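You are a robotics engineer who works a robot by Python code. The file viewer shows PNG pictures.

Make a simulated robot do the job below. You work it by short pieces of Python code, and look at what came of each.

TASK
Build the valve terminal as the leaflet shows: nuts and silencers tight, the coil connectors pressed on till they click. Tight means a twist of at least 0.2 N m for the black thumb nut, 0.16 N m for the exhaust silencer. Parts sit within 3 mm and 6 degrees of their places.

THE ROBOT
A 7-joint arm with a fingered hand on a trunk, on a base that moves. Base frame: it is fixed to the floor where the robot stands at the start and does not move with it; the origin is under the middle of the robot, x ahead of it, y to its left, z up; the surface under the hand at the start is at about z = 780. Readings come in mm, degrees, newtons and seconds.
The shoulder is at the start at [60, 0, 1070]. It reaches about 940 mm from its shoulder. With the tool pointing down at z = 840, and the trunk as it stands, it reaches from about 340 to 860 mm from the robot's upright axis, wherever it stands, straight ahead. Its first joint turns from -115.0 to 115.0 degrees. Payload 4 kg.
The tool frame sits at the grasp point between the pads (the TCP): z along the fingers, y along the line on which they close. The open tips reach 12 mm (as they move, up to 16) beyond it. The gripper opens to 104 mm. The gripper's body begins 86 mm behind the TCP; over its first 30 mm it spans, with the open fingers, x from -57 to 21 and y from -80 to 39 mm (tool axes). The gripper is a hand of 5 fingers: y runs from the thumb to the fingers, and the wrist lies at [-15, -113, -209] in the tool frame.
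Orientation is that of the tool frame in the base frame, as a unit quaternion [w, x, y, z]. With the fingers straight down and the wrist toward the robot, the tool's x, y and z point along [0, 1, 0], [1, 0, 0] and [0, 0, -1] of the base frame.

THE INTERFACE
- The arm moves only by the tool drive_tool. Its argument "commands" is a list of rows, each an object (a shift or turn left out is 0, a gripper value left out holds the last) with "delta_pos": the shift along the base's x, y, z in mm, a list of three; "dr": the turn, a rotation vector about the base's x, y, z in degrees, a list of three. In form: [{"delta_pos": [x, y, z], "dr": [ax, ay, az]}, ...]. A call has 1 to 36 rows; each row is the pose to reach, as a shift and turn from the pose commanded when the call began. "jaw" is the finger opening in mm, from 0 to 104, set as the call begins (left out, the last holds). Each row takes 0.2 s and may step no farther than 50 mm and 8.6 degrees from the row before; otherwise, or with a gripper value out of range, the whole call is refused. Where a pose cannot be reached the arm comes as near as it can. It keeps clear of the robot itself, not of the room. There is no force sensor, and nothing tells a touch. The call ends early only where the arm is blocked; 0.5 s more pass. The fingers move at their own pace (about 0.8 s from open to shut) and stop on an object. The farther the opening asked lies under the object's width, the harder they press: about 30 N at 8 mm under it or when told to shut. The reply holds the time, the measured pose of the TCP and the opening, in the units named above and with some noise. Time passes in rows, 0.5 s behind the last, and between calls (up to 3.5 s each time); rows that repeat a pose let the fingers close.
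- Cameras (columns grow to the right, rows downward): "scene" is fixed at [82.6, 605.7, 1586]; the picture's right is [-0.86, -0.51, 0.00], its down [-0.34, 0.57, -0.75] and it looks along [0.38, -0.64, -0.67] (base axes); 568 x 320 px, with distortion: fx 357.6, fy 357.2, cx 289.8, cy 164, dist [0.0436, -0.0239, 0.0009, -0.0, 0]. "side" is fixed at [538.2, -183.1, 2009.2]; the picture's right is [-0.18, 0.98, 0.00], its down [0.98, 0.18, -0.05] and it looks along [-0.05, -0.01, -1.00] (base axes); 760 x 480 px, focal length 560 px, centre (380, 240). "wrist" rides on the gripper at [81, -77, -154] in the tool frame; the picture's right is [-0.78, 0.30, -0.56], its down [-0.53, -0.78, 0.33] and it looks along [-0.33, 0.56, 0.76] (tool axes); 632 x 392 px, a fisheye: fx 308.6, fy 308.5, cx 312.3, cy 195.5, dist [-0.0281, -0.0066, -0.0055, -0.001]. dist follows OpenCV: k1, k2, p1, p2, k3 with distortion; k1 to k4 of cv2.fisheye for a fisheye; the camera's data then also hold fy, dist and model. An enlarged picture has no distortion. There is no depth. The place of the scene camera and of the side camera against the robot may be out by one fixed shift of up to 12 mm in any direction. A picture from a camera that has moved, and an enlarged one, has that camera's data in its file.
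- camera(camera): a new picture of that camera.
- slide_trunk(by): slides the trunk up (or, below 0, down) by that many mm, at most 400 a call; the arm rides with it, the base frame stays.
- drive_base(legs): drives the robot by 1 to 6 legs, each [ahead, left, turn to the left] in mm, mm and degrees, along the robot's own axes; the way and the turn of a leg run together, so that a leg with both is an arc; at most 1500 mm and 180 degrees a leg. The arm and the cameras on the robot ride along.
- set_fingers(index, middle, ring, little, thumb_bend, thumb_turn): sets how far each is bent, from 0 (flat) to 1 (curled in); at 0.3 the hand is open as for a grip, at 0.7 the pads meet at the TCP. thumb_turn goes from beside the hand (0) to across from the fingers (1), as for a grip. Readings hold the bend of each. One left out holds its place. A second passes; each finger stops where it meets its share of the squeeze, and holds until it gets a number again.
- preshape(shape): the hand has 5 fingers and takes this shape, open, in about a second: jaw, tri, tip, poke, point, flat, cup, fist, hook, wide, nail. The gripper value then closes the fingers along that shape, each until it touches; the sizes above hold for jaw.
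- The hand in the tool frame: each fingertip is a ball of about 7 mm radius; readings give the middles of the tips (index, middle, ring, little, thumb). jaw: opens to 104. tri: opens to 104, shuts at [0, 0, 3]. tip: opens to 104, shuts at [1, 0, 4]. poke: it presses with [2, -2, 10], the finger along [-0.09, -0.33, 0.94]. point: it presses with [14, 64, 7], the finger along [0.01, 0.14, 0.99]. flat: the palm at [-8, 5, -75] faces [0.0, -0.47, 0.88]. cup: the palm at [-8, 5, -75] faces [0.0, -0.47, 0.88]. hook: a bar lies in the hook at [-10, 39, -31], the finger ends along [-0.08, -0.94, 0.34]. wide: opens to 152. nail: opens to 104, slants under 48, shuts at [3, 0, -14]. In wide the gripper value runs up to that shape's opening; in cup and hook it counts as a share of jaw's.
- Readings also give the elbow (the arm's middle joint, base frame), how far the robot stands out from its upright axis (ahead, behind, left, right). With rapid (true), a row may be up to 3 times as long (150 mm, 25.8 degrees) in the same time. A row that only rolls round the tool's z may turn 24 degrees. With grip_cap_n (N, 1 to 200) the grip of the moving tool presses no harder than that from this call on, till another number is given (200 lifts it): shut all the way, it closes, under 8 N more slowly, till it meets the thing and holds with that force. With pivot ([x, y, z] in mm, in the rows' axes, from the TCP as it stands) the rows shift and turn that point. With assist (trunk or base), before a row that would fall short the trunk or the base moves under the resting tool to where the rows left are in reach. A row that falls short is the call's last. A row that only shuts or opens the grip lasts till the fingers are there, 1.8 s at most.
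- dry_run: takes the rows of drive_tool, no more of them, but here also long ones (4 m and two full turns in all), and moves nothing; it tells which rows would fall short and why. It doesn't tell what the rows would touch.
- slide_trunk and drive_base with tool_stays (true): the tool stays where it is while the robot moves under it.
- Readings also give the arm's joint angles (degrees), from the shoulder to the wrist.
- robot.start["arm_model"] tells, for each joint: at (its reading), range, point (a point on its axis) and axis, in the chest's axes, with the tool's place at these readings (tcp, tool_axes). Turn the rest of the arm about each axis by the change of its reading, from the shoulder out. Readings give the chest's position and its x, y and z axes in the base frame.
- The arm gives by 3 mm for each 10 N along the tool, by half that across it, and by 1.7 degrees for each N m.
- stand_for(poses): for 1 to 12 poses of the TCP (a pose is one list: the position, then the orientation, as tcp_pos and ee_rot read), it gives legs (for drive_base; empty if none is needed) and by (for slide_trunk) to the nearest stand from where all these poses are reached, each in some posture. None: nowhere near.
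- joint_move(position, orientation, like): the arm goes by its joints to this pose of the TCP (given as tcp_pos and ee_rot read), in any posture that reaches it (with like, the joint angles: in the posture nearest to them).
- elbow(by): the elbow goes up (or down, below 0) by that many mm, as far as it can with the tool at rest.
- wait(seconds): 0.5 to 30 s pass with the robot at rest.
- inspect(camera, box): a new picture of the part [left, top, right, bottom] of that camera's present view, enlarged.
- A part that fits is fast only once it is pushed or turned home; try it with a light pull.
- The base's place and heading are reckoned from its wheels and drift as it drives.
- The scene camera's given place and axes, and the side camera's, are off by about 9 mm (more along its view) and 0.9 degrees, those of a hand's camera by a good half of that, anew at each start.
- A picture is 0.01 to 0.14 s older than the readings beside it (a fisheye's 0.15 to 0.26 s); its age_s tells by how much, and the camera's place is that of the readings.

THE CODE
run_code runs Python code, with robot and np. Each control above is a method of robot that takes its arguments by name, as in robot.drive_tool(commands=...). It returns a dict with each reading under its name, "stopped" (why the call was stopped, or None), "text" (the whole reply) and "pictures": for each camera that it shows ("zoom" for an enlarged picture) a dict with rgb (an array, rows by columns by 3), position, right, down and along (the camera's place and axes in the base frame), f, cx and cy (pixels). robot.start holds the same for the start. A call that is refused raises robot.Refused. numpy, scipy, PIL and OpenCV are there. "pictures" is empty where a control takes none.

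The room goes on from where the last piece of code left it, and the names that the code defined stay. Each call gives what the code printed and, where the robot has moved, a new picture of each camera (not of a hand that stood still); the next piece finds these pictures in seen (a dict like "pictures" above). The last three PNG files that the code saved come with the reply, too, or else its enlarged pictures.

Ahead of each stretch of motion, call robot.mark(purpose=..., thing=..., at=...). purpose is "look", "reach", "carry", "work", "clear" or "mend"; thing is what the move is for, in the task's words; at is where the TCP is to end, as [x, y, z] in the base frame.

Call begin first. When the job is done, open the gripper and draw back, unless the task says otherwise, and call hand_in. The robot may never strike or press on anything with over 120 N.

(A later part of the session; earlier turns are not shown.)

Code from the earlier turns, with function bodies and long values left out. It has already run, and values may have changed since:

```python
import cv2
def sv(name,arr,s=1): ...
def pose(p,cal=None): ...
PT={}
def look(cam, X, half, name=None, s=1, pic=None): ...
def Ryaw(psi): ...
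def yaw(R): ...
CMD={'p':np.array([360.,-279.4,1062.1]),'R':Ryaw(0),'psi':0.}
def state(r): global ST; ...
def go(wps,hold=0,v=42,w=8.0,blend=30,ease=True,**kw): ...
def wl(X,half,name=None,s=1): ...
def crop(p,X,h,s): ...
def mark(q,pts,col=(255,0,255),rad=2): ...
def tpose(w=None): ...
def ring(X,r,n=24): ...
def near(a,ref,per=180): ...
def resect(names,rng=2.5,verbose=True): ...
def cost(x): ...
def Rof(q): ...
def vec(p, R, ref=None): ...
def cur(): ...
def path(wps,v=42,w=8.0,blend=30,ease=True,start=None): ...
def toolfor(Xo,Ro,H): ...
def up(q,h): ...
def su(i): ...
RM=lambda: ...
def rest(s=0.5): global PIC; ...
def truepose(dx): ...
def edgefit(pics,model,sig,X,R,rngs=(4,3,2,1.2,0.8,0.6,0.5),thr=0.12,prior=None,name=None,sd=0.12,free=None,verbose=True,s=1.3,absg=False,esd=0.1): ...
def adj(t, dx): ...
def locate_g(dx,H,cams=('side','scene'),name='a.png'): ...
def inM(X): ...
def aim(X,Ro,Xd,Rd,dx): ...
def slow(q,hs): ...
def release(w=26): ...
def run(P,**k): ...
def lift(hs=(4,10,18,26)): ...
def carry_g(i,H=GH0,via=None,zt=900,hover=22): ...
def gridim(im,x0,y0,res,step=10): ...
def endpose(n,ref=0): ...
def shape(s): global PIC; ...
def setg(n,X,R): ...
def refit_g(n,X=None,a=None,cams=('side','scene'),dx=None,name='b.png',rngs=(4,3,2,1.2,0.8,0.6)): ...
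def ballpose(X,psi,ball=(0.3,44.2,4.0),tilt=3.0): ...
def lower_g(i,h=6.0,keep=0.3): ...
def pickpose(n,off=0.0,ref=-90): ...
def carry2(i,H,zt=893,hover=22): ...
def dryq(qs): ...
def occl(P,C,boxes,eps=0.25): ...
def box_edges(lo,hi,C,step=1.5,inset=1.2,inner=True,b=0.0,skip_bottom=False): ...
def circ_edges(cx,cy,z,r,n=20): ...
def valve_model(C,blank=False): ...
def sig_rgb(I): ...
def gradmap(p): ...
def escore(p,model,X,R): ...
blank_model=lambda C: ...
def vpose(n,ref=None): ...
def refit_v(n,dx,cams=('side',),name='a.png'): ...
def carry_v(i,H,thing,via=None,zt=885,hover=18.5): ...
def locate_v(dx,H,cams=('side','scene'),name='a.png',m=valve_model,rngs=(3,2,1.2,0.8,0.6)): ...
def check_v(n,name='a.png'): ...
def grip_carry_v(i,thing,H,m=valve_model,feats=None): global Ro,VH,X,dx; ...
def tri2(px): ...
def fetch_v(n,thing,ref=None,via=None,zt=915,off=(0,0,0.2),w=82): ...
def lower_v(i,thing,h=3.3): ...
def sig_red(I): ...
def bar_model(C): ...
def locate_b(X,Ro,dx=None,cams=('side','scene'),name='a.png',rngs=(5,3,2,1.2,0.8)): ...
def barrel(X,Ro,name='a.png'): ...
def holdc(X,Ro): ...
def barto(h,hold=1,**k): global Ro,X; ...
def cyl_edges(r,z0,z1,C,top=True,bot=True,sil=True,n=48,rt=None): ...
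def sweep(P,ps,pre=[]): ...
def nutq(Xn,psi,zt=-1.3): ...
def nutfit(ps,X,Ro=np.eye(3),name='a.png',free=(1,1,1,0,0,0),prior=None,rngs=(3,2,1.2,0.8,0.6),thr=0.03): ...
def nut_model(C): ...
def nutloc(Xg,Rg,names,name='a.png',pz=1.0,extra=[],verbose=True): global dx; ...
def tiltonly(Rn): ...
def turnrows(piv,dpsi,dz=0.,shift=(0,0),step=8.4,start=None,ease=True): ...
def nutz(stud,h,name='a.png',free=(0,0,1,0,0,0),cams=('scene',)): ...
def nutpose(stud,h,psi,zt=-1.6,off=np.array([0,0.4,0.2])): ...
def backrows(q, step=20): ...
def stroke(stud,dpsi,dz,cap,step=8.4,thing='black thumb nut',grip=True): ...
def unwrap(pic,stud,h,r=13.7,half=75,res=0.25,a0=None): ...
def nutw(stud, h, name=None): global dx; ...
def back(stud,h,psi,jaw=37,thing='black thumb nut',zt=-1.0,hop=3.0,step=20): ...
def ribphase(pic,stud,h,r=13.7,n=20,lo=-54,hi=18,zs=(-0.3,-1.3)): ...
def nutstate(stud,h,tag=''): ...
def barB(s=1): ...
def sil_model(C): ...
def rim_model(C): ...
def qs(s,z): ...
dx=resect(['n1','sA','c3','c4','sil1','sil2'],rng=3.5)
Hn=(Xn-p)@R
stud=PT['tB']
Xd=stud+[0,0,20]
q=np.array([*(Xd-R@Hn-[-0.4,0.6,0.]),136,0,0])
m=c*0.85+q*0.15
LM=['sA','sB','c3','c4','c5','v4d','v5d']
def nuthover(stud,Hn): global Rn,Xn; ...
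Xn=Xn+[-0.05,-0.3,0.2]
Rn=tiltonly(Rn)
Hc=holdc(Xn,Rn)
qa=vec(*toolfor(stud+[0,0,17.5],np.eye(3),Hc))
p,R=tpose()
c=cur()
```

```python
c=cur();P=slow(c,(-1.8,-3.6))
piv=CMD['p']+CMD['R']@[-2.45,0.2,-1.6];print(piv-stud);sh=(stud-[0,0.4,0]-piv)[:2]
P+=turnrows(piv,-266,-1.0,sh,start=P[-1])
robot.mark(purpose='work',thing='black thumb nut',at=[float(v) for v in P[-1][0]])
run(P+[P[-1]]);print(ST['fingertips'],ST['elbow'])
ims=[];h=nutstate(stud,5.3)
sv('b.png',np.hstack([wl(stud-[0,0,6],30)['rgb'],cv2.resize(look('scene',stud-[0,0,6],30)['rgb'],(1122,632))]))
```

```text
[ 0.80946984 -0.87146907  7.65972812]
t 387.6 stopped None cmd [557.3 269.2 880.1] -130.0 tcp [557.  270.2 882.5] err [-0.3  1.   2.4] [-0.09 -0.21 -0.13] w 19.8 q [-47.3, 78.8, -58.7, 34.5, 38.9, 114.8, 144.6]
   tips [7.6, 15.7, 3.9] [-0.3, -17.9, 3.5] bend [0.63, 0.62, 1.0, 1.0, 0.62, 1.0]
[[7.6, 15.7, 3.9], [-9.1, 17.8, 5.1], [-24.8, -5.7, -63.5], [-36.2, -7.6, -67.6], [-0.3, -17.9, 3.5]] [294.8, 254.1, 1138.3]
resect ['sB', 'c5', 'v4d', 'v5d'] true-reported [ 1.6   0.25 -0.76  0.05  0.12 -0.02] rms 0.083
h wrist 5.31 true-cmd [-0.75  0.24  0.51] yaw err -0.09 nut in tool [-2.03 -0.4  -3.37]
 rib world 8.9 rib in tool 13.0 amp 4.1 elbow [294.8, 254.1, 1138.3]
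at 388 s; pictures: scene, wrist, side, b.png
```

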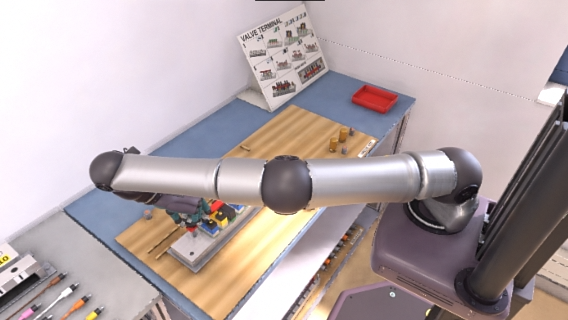

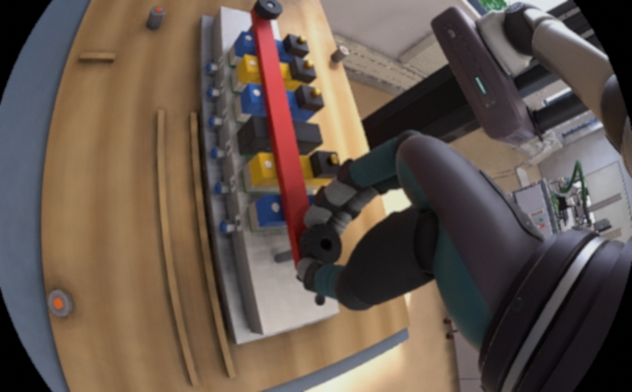

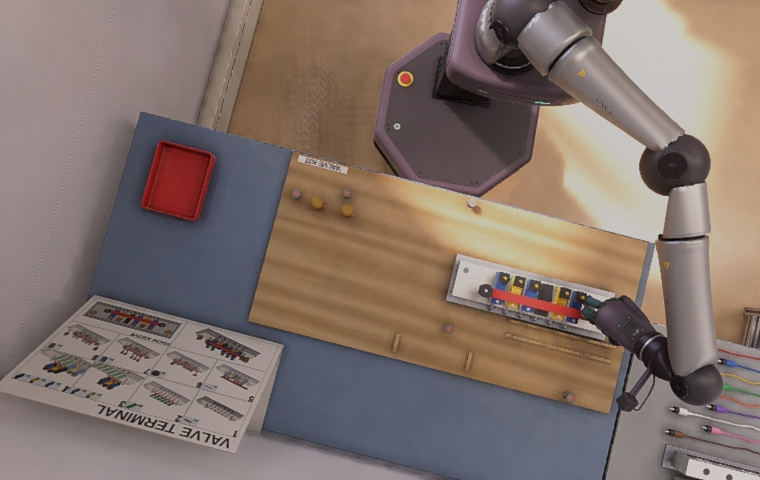

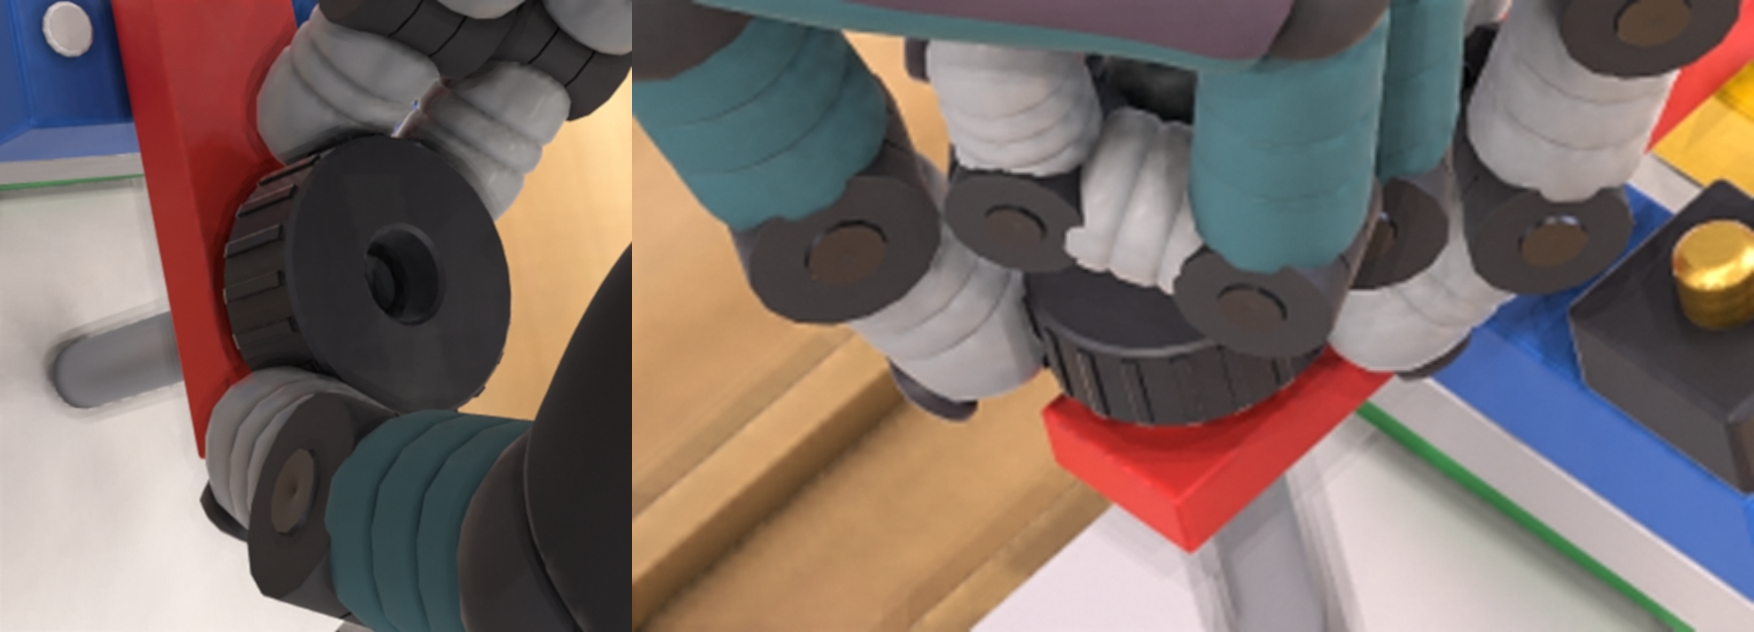

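```python
ims=[]
for k in range(4):
    back(stud,h,148);h1=nutstate(stud,h)
    stroke(stud,-268,-0.93,15,step=11);h2=nutstate(stud,h-0.93)
    if ST['stopped'] or 'short' in ST['text'] or abs(h2-(h-0.93))>0.6: print('CHECK');break
    h=h-0.93
sv('a.png',np.vstack(ims),1.0)
sv('b.png',np.hstack([wl(stud-[0,0,6],30)['rgb'],cv2.resize(look('scene',stud-[0,0,6],30)['rgb'],(1122,632))]))
```

```text
t 392.8 stopped None cmd [554.9 270.8 882.8] 148.0 tcp [555.4 271.5 885.1] err [0.5 0.7 2.3] [-0.06  0.1  -0.1 ] w 36.9 q [-3.2, 70.1, 45.9, 48.8, -10.2, 89.3, -115.5]
   tips [9.1, 25.2, 4.8] [0.1, -27.1, 3.0] bend [0.55, 0.55, 0.95, 0.96, 0.55, 1.0]
resect ['v4d', 'v5d'] true-reported [-0.65 -2.26 -1.26 -0.01  0.01 -0.26] rms 0.057
h wrist 5.03 true-cmd [-1.25  1.35 -0.37] yaw err -0.53 nut in tool [ 0.13 -2.06 -1.29]
 rib world 8.8 rib in tool 5.3 amp 2.5 elbow [390.9, 18.4, 1189.2]
t 399.6 stopped None cmd [555.1 270.1 881.9] -120.0 tcp [554.2 271.5 882.2] err [-0.9  1.4  0.3] [-0.3   0.2  -0.02] w 16.7 q [-54.1, 80.7, -70.7, 40.6, 42.5, 111.1, 132.1]
   tips [9.9, 14.0, 3.8] [0.5, -18.0, 3.0] bend [0.65, 0.64, 1.0, 1.0, 0.61, 1.0]
[[9.9, 14.0, 3.8], [-8.9, 14.2, 3.9], [-25.0, -3.9, -66.2], [-35.9, -6.0, -69.9], [0.5, -18.0, 3.0]]
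resect ['sB', 'c4', 'c5', 'v4d', 'v5d'] true-reported [ 1.78 -0.05 -0.35 -0.13 -0.03  0.62] rms 0.054
h wrist 4.44 true-cmd [-0.45  0.1   0.15] yaw err 0.6 nut in tool [ 0.25 -0.98 -1.12]
 rib world 16.5 rib in tool 9.9 amp 5.3 elbow [262.3, 278.0, 1124.5]
t 404.7 stopped None cmd [554.9 270.8 881.9] 148.0 tcp [555.4 273.1 883.3] err [0.5 2.3 1.4] [-0.04 -0.16 -0.1 ] w 38.6 q [-11.0, 65.2, 23.6, 48.6, 9.0, 89.2, -124.4]
   tips [9.7, 26.0, 4.1] [0.8, -26.0, 2.6] bend [0.56, 0.56, 0.95, 0.96, 0.55, 1.0]
resect ['v4d', 'v5d'] true-reported [ 0.09 -2.13  0.16 -0.01 -0.   -0.17] rms 0.057
h wrist 3.98 true-cmd [-1.3   1.07 -0.46] yaw err -0.22 nut in tool [-0.13 -1.96 -1.26]
 rib world 17.4 rib in tool 13.6 amp 2.6 elbow [373.2, 58.9, 1213.9]
t 411.5 stopped None cmd [555.1 270.1 881. ] -120.0 tcp [555.2 270.7 882.3] err [0.1 0.6 1.3] [-0.36 -0.02 -0.02] w 17.1 q [-54.8, 82.4, -75.7, 41.0, 46.8, 112.2, 130.6]
   tips [8.5, 15.9, 3.9] [-0.2, -18.0, 3.5] bend [0.63, 0.64, 1.0, 1.0, 0.62, 1.0]
[[8.5, 15.9, 3.9], [-9.8, 14.2, 4.5], [-24.3, -3.5, -66.7], [-36.9, -4.2, -70.1], [-0.2, -18.0, 3.5]]
resect ['sB', 'c4', 'c5', 'v4d', 'v5d'] true-reported [ 1.08 -0.38 -0.66  0.09  0.06  0.02] rms 0.058
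h wrist 3.53 true-cmd [-0.57  0.06  0.55] yaw err 0.06 nut in tool [ 0.33 -1.08 -0.74]
 rib world 3.8 rib in tool 15.8 amp 4.3 elbow [260.5, 283.1, 1116.0]
t 416.4 stopped None cmd [554.9 270.8 881. ] 148.0 tcp [555.6 271.6 881.9] err [0.7 0.8 0.9] [-0.11  0.2  -0.  ] w 37.2 q [-13.0, 64.7, 18.6, 48.5, 13.3, 89.7, -126.2]
   tips [8.8, 25.5, 3.9] [0.4, -26.4, 2.8] bend [0.55, 0.56, 0.95, 0.96, 0.55, 1.0]
resect ['v4d', 'v5d'] true-reported [-0.77 -2.96 -0.93 -0.01  0.   -0.24] rms 0.054
h wrist 2.67 true-cmd [-1.3   1.17 -0.77] yaw err -0.25 nut in tool [-0.04 -2.   -1.19]
 rib world 5.3 rib in tool 1.6 amp 2.7 elbow [367.2, 68.2, 1217.4]
t 423.1 stopped None cmd [555.1 270.1 880. ] -120.0 tcp [554.6 271.4 881.7] err [-0.5  1.3  1.7] [-0.28 -0.16 -0.02] w 14.5 q [-54.9, 82.7, -76.1, 41.0, 47.2, 112.2, 130.6]
   tips [9.9, 13.0, 4.9] [0.6, -18.3, 2.6] bend [0.64, 0.65, 1.0, 1.0, 0.62, 1.0]
[[9.9, 13.0, 4.9], [-9.2, 14.5, 4.3], [-25.4, -5.0, -65.9], [-36.8, -4.8, -70.9], [0.6, -18.3, 2.6]]
resect ['sB', 'c4', 'c5', 'v4d', 'v5d'] true-reported [ 0.13 -1.   -0.02  0.14  0.15  0.17] rms 0.078
h wrist 2.62 true-cmd [-0.86 -0.13  0.46] yaw err 0.25 nut in tool [ 0.49 -1.38 -0.84]
 rib world 6.6 rib in tool 0.3 amp 4.6 elbow [261.3, 283.7, 1112.8]
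t 427.9 stopped None cmd [554.9 270.8 880. ] 148.0 tcp [554.9 271.9 881.6] err [-0.   1.1  1.6] [-0.17  0.3   0.15] w 37.9 q [-14.4, 64.5, 15.1, 48.3, 16.1, 90.3, -127.6]
   tips [8.6, 27.1, 3.9] [-0.1, -27.1, 3.0] bend [0.55, 0.56, 0.95, 0.96, 0.56, 1.0]
resect ['v4d', 'v5d'] true-reported [ 0.2  -0.65 -0.88 -0.01  0.   -0.34] rms 0.078
h wrist 1.7 true-cmd [-0.64  1.01 -0.6 ] yaw err -0.3 nut in tool [ 0.17 -1.36 -0.98]
 rib world 6.8 rib in tool 3.1 amp 2.6 elbow [365.9, 78.4, 1216.9]
t 435.1 stopped None cmd [555.1 270.1 879.1] -120.0 tcp [554.4 270.8 881. ] err [-0.7  0.7  1.9] [ 0.11 -0.03  0.09] w 17.8 q [-55.1, 83.6, -78.2, 41.5, 49.5, 112.3, 129.8]
   tips [10.4, 14.5, 4.3] [0.4, -17.9, 2.0] bend [0.64, 0.65, 1.0, 1.0, 0.62, 1.0]
[[10.4, 14.5, 4.3], [-8.2, 13.4, 3.0], [-25.5, -3.9, -66.6], [-37.1, -5.0, -69.7], [0.4, -17.9, 2.0]]
resect ['sB', 'c4', 'c5', 'v4d', 'v5d'] true-reported [ 1.08 -0.56 -0.42 -0.04  0.1   0.14] rms 0.088
h wrist 1.67 true-cmd [-0.4   0.28  0.73] yaw err 0.16 nut in tool [ 0.29 -0.81 -0.55]
 rib world 6.9 rib in tool 0.8 amp 4.4 elbow [256.5, 285.3, 1111.0]
at 435 s; pictures: scene, wrist, side, a.png, b.png
```

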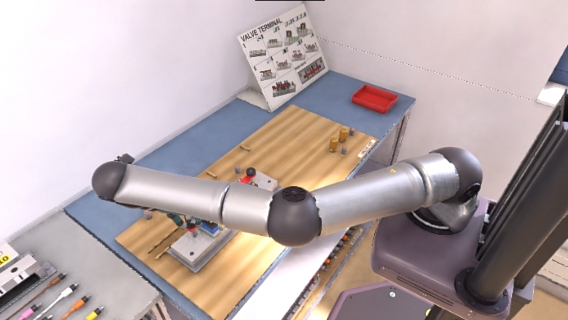

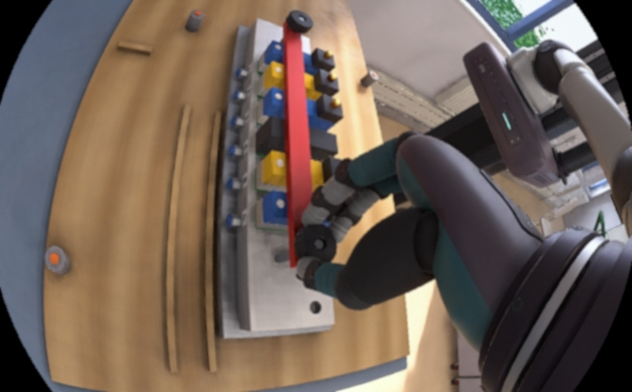

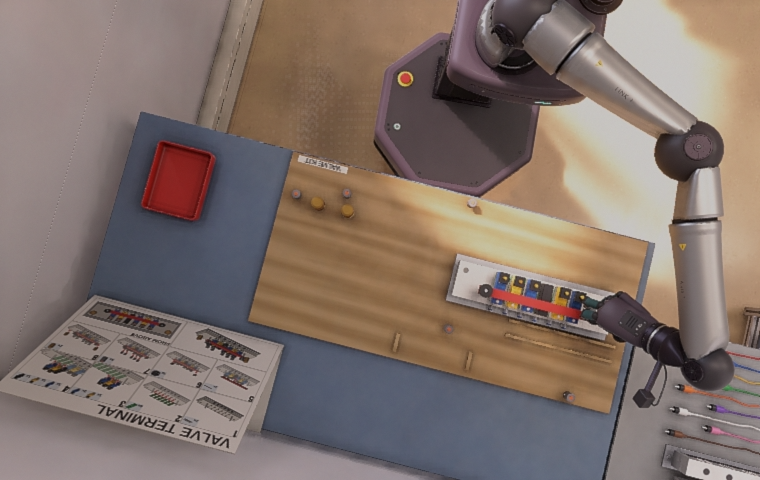

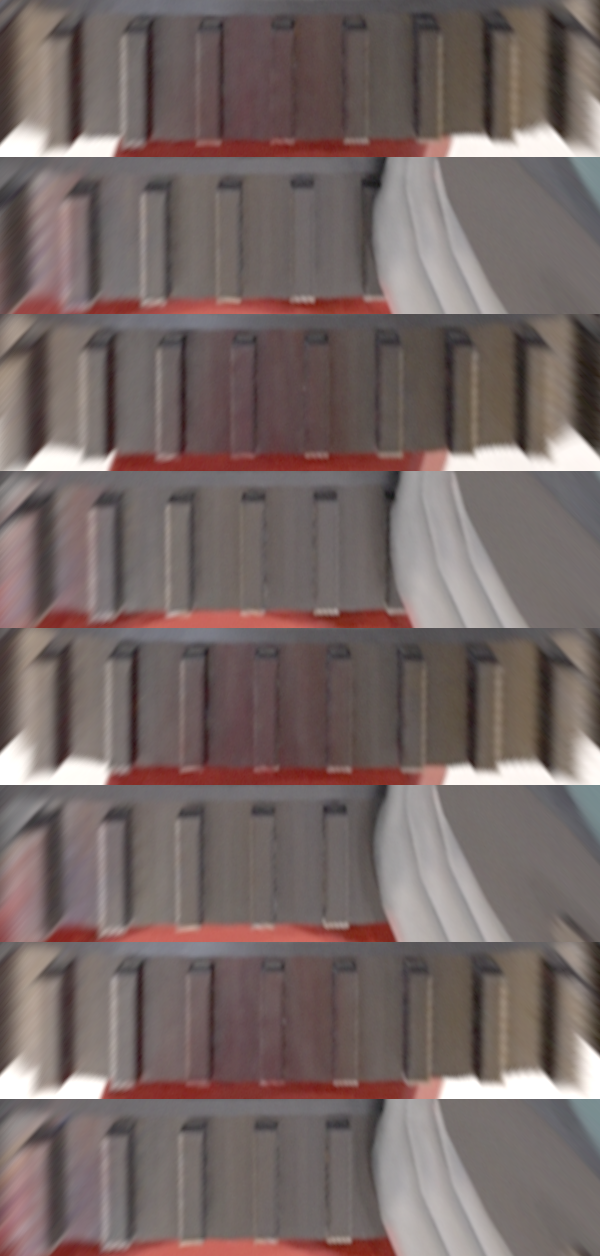

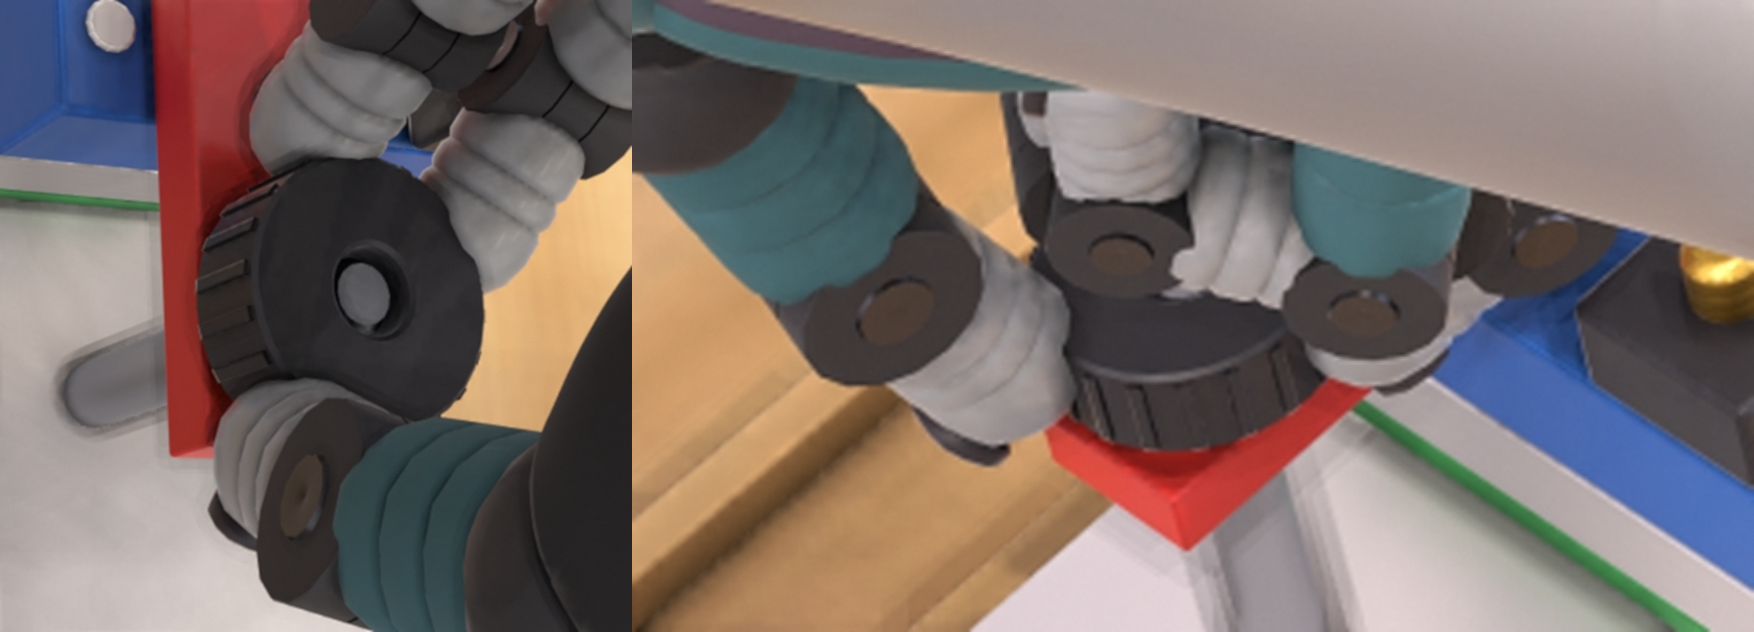

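```python
def nutstate(stud,h,tag=''):
    global dx
    dx=resect(LM,rng=3.5,verbose=False);p,R=truepose(dx);w=adj(wl(stud+[0,0,h-4],24),dx)
    Xn,_=edgefit([w],nut_model,sig_rgb,stud+[0,0,h],np.eye(3),rngs=(2,1.2,0.8,0.6),thr=0.03,free=(1,1,0,0,0,0),esd=0.08,verbose=False)
    s0=Xn-[0,0,h];ph,a=ribphase(w,s0,h)
    print(tag,'psi',round(CMD['psi'],1),'rib in tool',round((ph-yaw(R))%18,1),'world',round((ph-yaw(R)+CMD['psi'])%18,1),'amp',round(a,1),'nut',(s0-stud).round(2)[:2],'in tool',((Xn-p)@R).round(2),'yaw err',round(near(yaw(R),CMD['psi'],360)-CMD['psi'],2));ims.append(unwrap(w,s0,h));return h
ims=[];h=1.6
nutstate(stud,h)
back(stud,h,148,zt=-1.4);nutstate(stud,h)
stroke(stud,-125,-0.4,15,step=11);h=1.17;nutstate(stud,h)
sv('a.png',np.vstack(ims),1.3)
sv('b.png',np.hstack([wl(stud-[0,0,6],30)['rgb'],cv2.resize(look('scene',stud-[0,0,6],30)['rgb'],(1122,632))]))
```

```text
psi -120.0 rib in tool 1.4 world 7.4 amp 4.4 nut [-0.04 -0.16] in tool [ 0.33 -0.65 -0.48] yaw err 0.15
t 440.2 stopped None cmd [554.9 270.8 878.7] 148.0 tcp [555.  272.6 880.8] err [0.1 1.8 2.1] [-0.16  0.04  0.15] w 37.8 q [-15.2, 64.3, 13.0, 48.6, 17.9, 90.0, -128.5]
   tips [9.2, 24.1, 4.3] [-0.4, -27.5, 3.1] bend [0.56, 0.56, 0.95, 0.96, 0.56, 1.0]
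 psi 148.0 rib in tool 5.7 world 9.7 amp 2.3 nut [ 0.14 -0.72] in tool [ 0.75 -1.86 -2.32] yaw err -0.18
t 444.3 stopped None cmd [555.8 270.8 878.3] 23.0 tcp [555.6 271.2 880.4] err [-0.2  0.4  2.1] [0.06 0.1  0.  ] w 17.4 q [-44.0, 39.1, -20.7, 100.1, 54.5, 9.3, -42.6]
   tips [8.0, 15.5, 4.3] [-2.2, -16.8, 3.2] bend [0.63, 0.64, 1.0, 1.0, 0.63, 1.0]
[[8.0, 15.5, 4.3], [-8.9, 15.0, 4.8], [-25.8, -3.4, -64.8], [-37.1, -5.0, -70.6], [-2.2, -16.8, 3.2]]
 psi 23.0 rib in tool 13.8 world 0.8 amp 2.6 nut [-0.14  0.14] in tool [ 0.24 -0.51 -1.95] yaw err 0.07
at 444 s; pictures: scene, wrist, side, a.png, b.png
```

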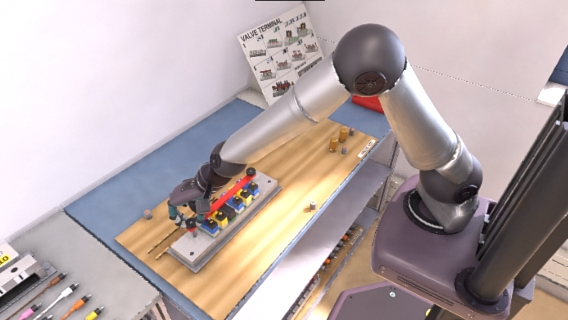

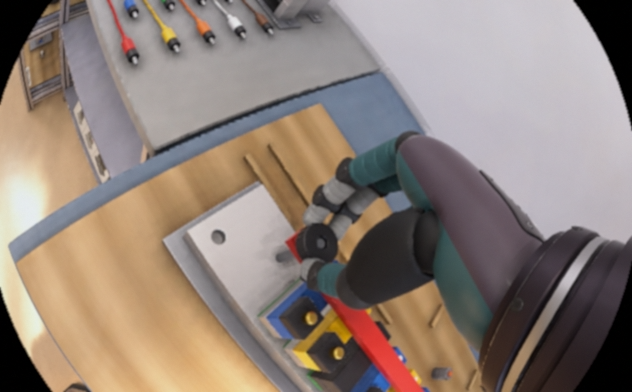

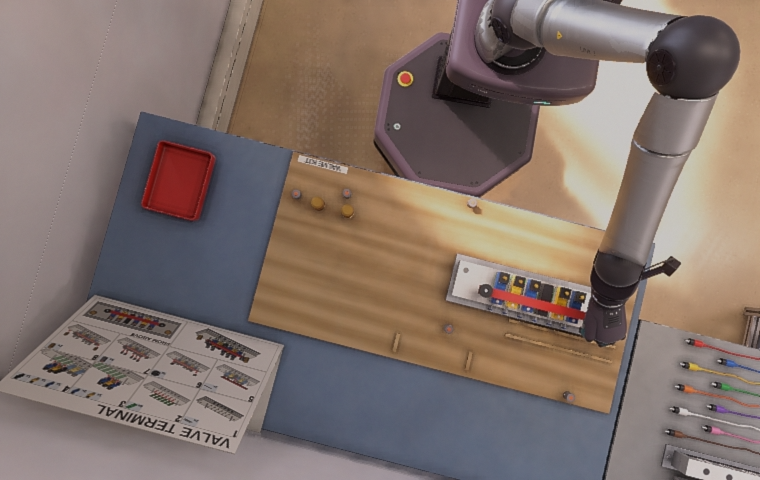

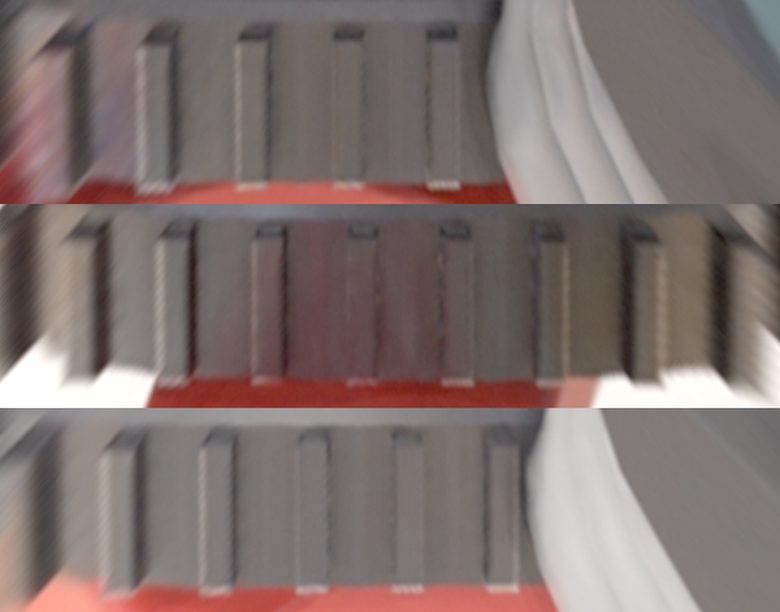

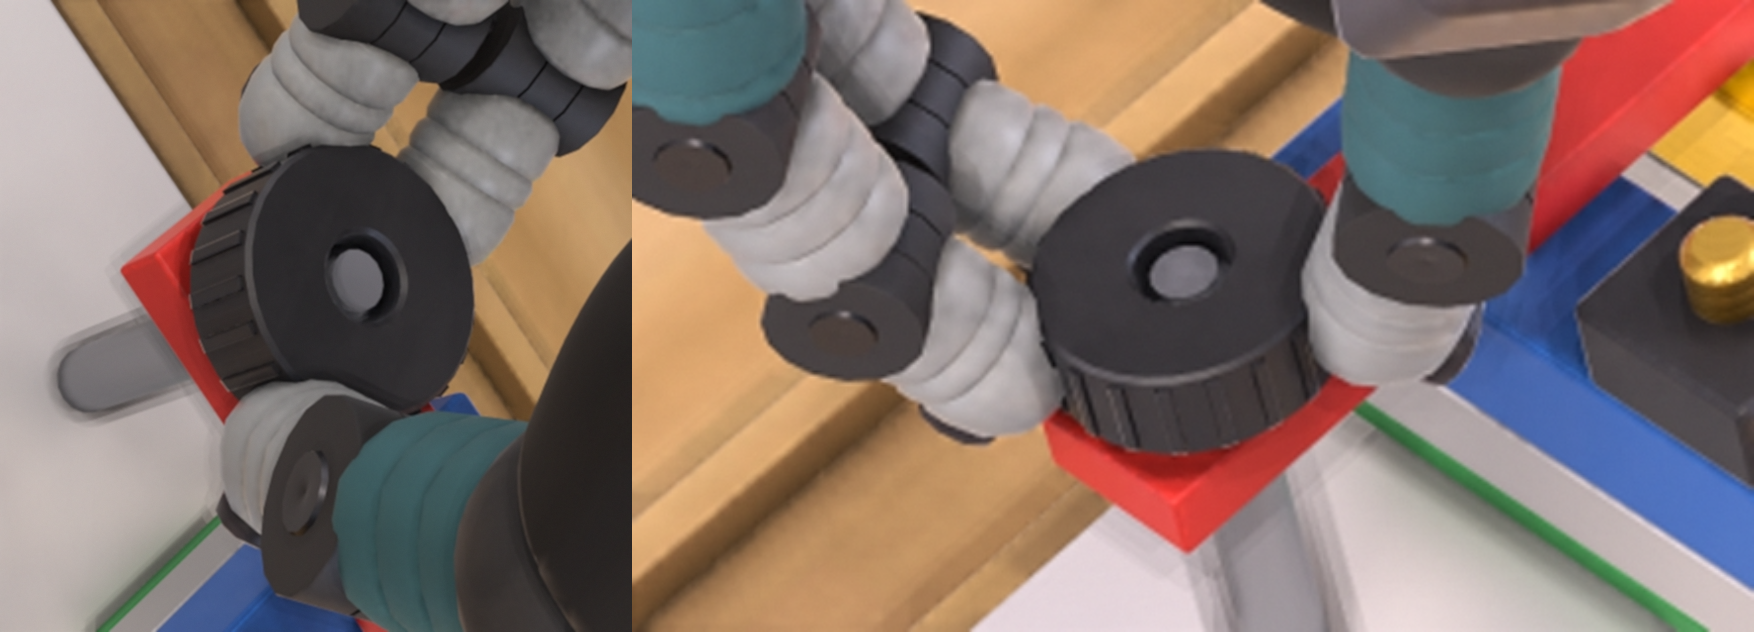

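```python
def scenerib(stud,h,store=True,lo=-45,hi=45):
    ps=look('scene',stud+[0,0,h-5],16)
    if store: ims2.append(unwrap(ps,stud,h))
    return ps
ims=[];ims2=[];scenerib(stud,h)
stroke(stud,-14,-0.05,15,step=6,grip=False);nutstate(stud,h);scenerib(stud,h)
sv('a.png',np.hstack([np.vstack(ims2)]),1.6)
sv('b.png',np.hstack([wl(stud-[0,0,6],30)['rgb'],cv2.resize(look('scene',stud-[0,0,6],30)['rgb'],(1122,632))]))
```

```text
t 445.8 stopped None cmd [555.8 270.6 878.3] 9.0 tcp [555.8 271.1 880.5] err [-0.   0.5  2.2] [ 0.09 -0.07  0.17] w 17.4 q [-62.0, 45.5, -41.6, 99.5, 53.8, 13.6, -19.8]
   tips [8.0, 15.5, 4.3] [-1.0, -17.5, 2.6] bend [0.63, 0.64, 1.0, 1.0, 0.62, 1.0]
[[8.0, 15.5, 4.3], [-9.3, 15.4, 3.4], [-25.8, -3.4, -64.8], [-37.1, -5.0, -70.6], [-1.0, -17.5, 2.6]]
 psi 9.0 rib in tool 11.8 world 2.8 amp 3.3 nut [-0.11  0.14] in tool [ 0.28 -0.62 -1.57] yaw err 0.41
at 446 s; pictures: scene, wrist, side, a.png, b.png
```

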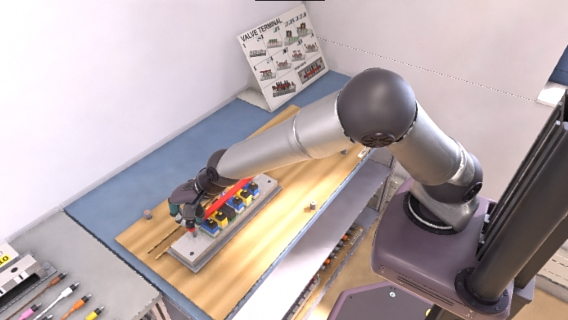

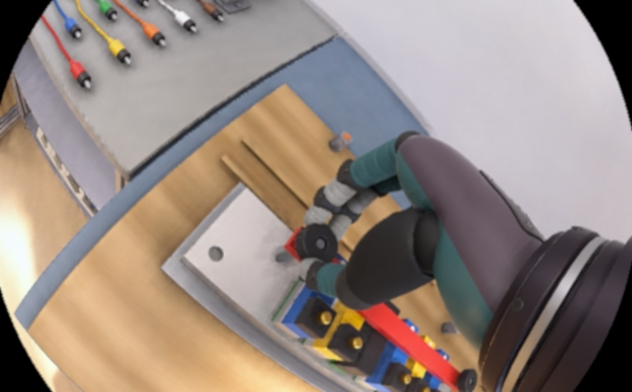

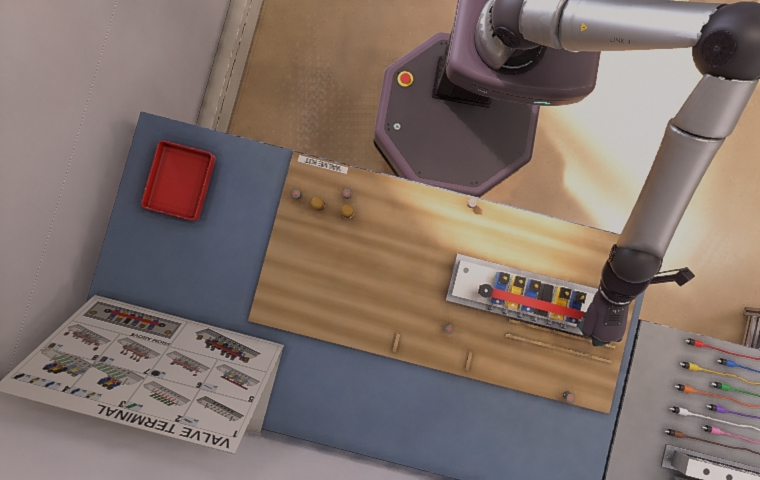

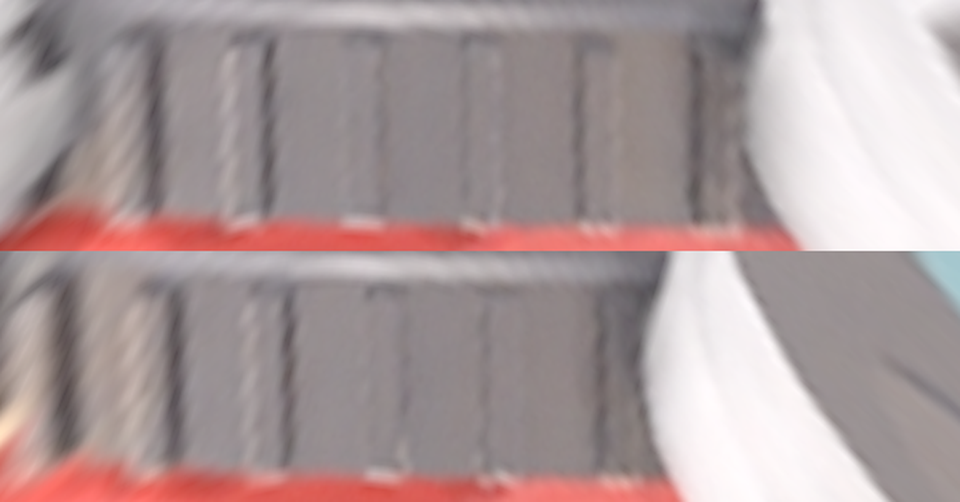

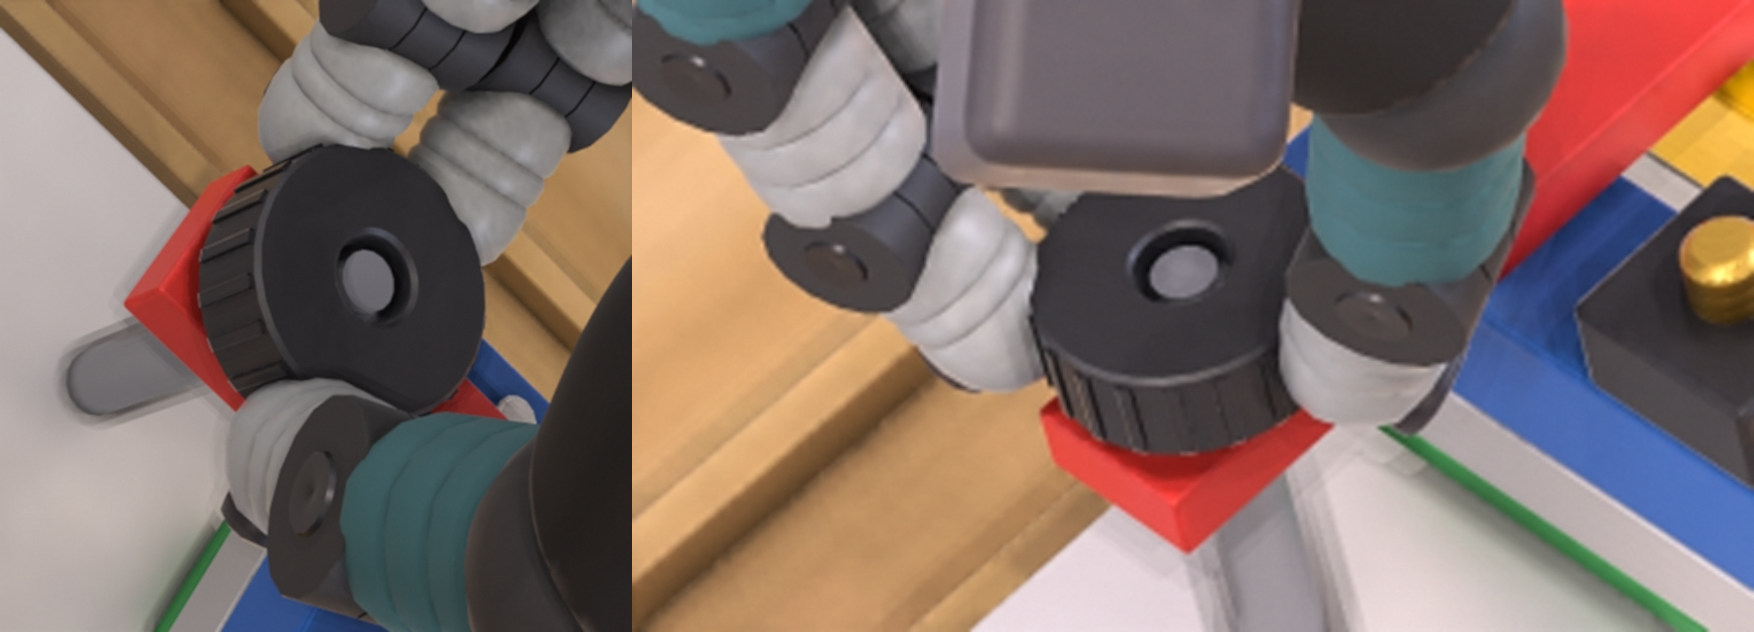

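```python
stroke(stud,-27,-0.09,15,step=7,grip=False);h-=0.1;nutstate(stud,h);scenerib(stud,h)
sv('a.png',np.hstack([np.vstack(ims2)]),1.6)
sv('b.png',np.hstack([wl(stud-[0,0,6],30)['rgb'],cv2.resize(look('scene',stud-[0,0,6],30)['rgb'],(1122,632))]))
```

```text
t 447.6 stopped None cmd [555.8 270.4 878.2] -18.0 tcp [555.5 271.1 880.4] err [-0.3  0.7  2.2] [-0.07  0.09  0.34] w 17.2 q [-80.0, 65.4, -68.7, 93.5, 50.5, 33.8, 23.0]
   tips [8.1, 15.8, 3.7] [-1.0, -17.5, 2.6] bend [0.63, 0.65, 1.0, 1.0, 0.62, 1.0]
[[8.1, 15.8, 3.7], [-9.3, 15.4, 3.4], [-25.8, -3.4, -64.8], [-37.1, -5.0, -70.6], [-1.0, -17.5, 2.6]]
 psi -18.0 rib in tool 12.9 world 12.9 amp 2.7 nut [-0.25  0.28] in tool [ 0.38 -0.6  -1.67] yaw err 0.73
at 448 s; pictures: scene, wrist, side, a.png, b.png
```

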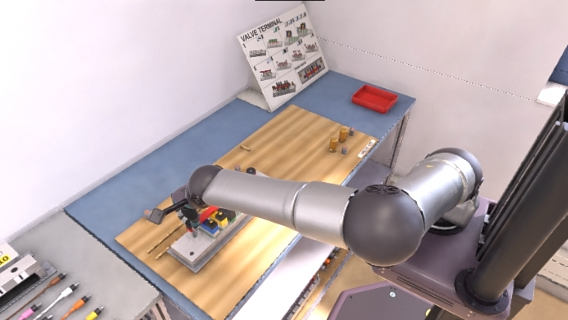

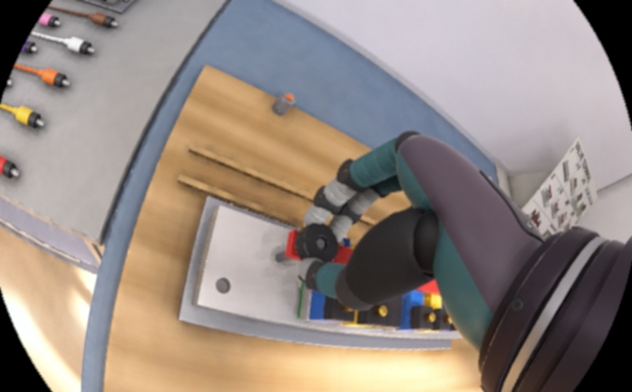

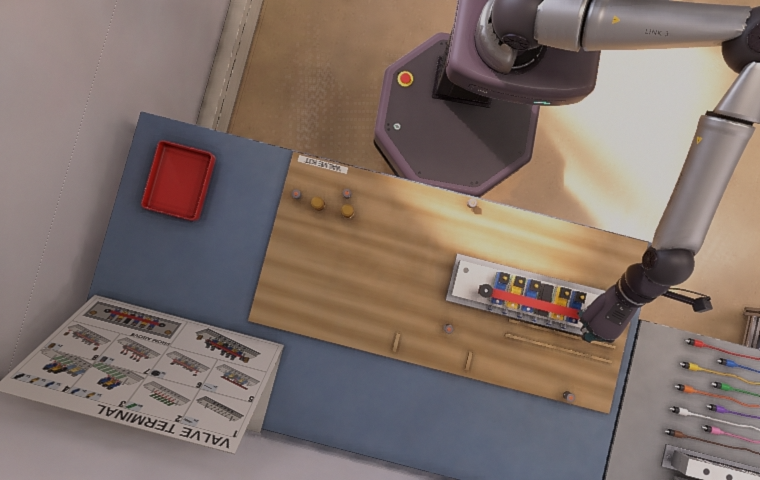

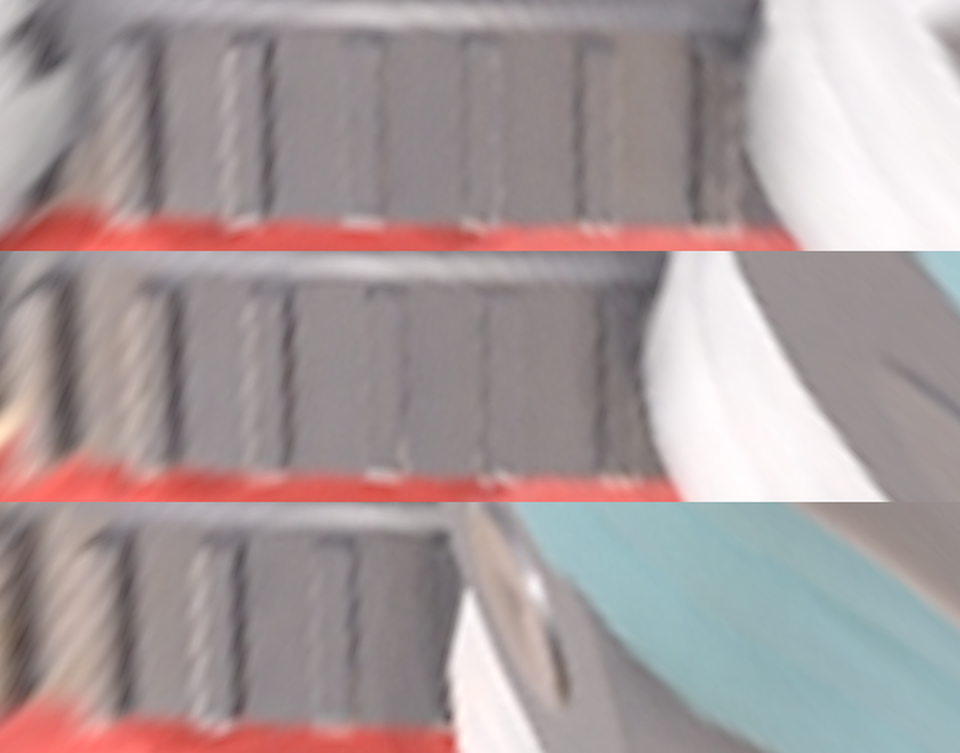

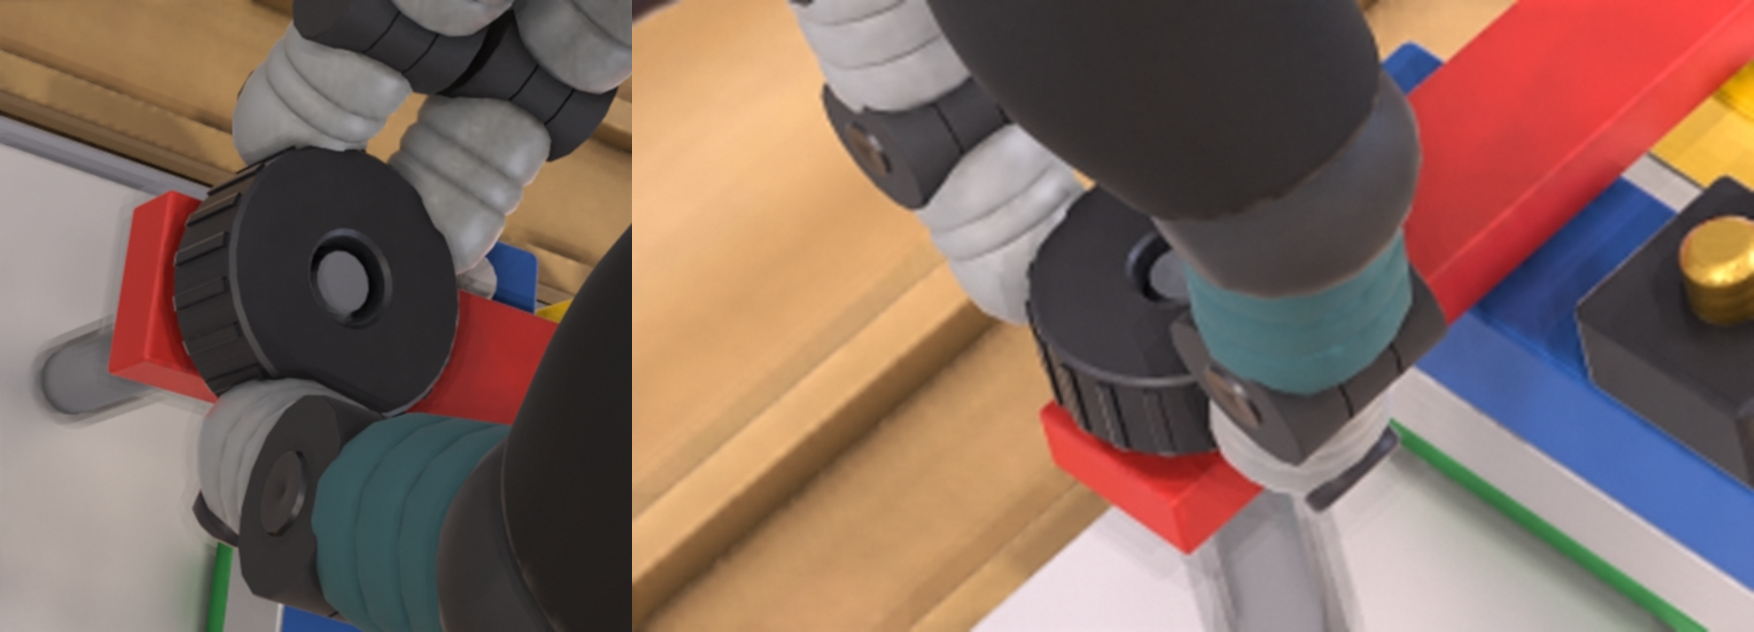

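```python
stroke(stud,-45,-0.15,15,step=8,grip=False);h-=0.15;nutstate(stud,h);scenerib(stud,h)
sv('a.png',np.hstack([np.vstack(ims[-3:])]),1.6)
sv('b.png',np.hstack([wl(stud-[0,0,6],30)['rgb'],cv2.resize(look('scene',stud-[0,0,6],30)['rgb'],(1122,632))]))
```

```text
t 449.7 stopped None cmd [555.6 270.1 878. ] -63.0 tcp [555.6 271.6 880.3] err [0.  1.5 2.3] [-0.17 -0.28  0.66] w 17.7 q [-76.7, 81.6, -82.4, 73.5, 44.3, 71.9, 74.0]
   tips [9.2, 15.3, 4.7] [-3.4, -17.3, 3.0] bend [0.64, 0.64, 1.0, 1.0, 0.62, 1.0]
[[9.2, 15.3, 4.7], [-8.9, 15.3, 3.6], [-25.8, -3.4, -64.8], [-37.1, -5.0, -70.6], [-3.4, -17.3, 3.0]]
 psi -63.0 rib in tool 6.9 world 15.9 amp 3.4 nut [-0.14 -0.09] in tool [-0.02 -0.09 -1.29] yaw err 0.84
at 450 s; pictures: scene, wrist, side, a.png, b.png
```

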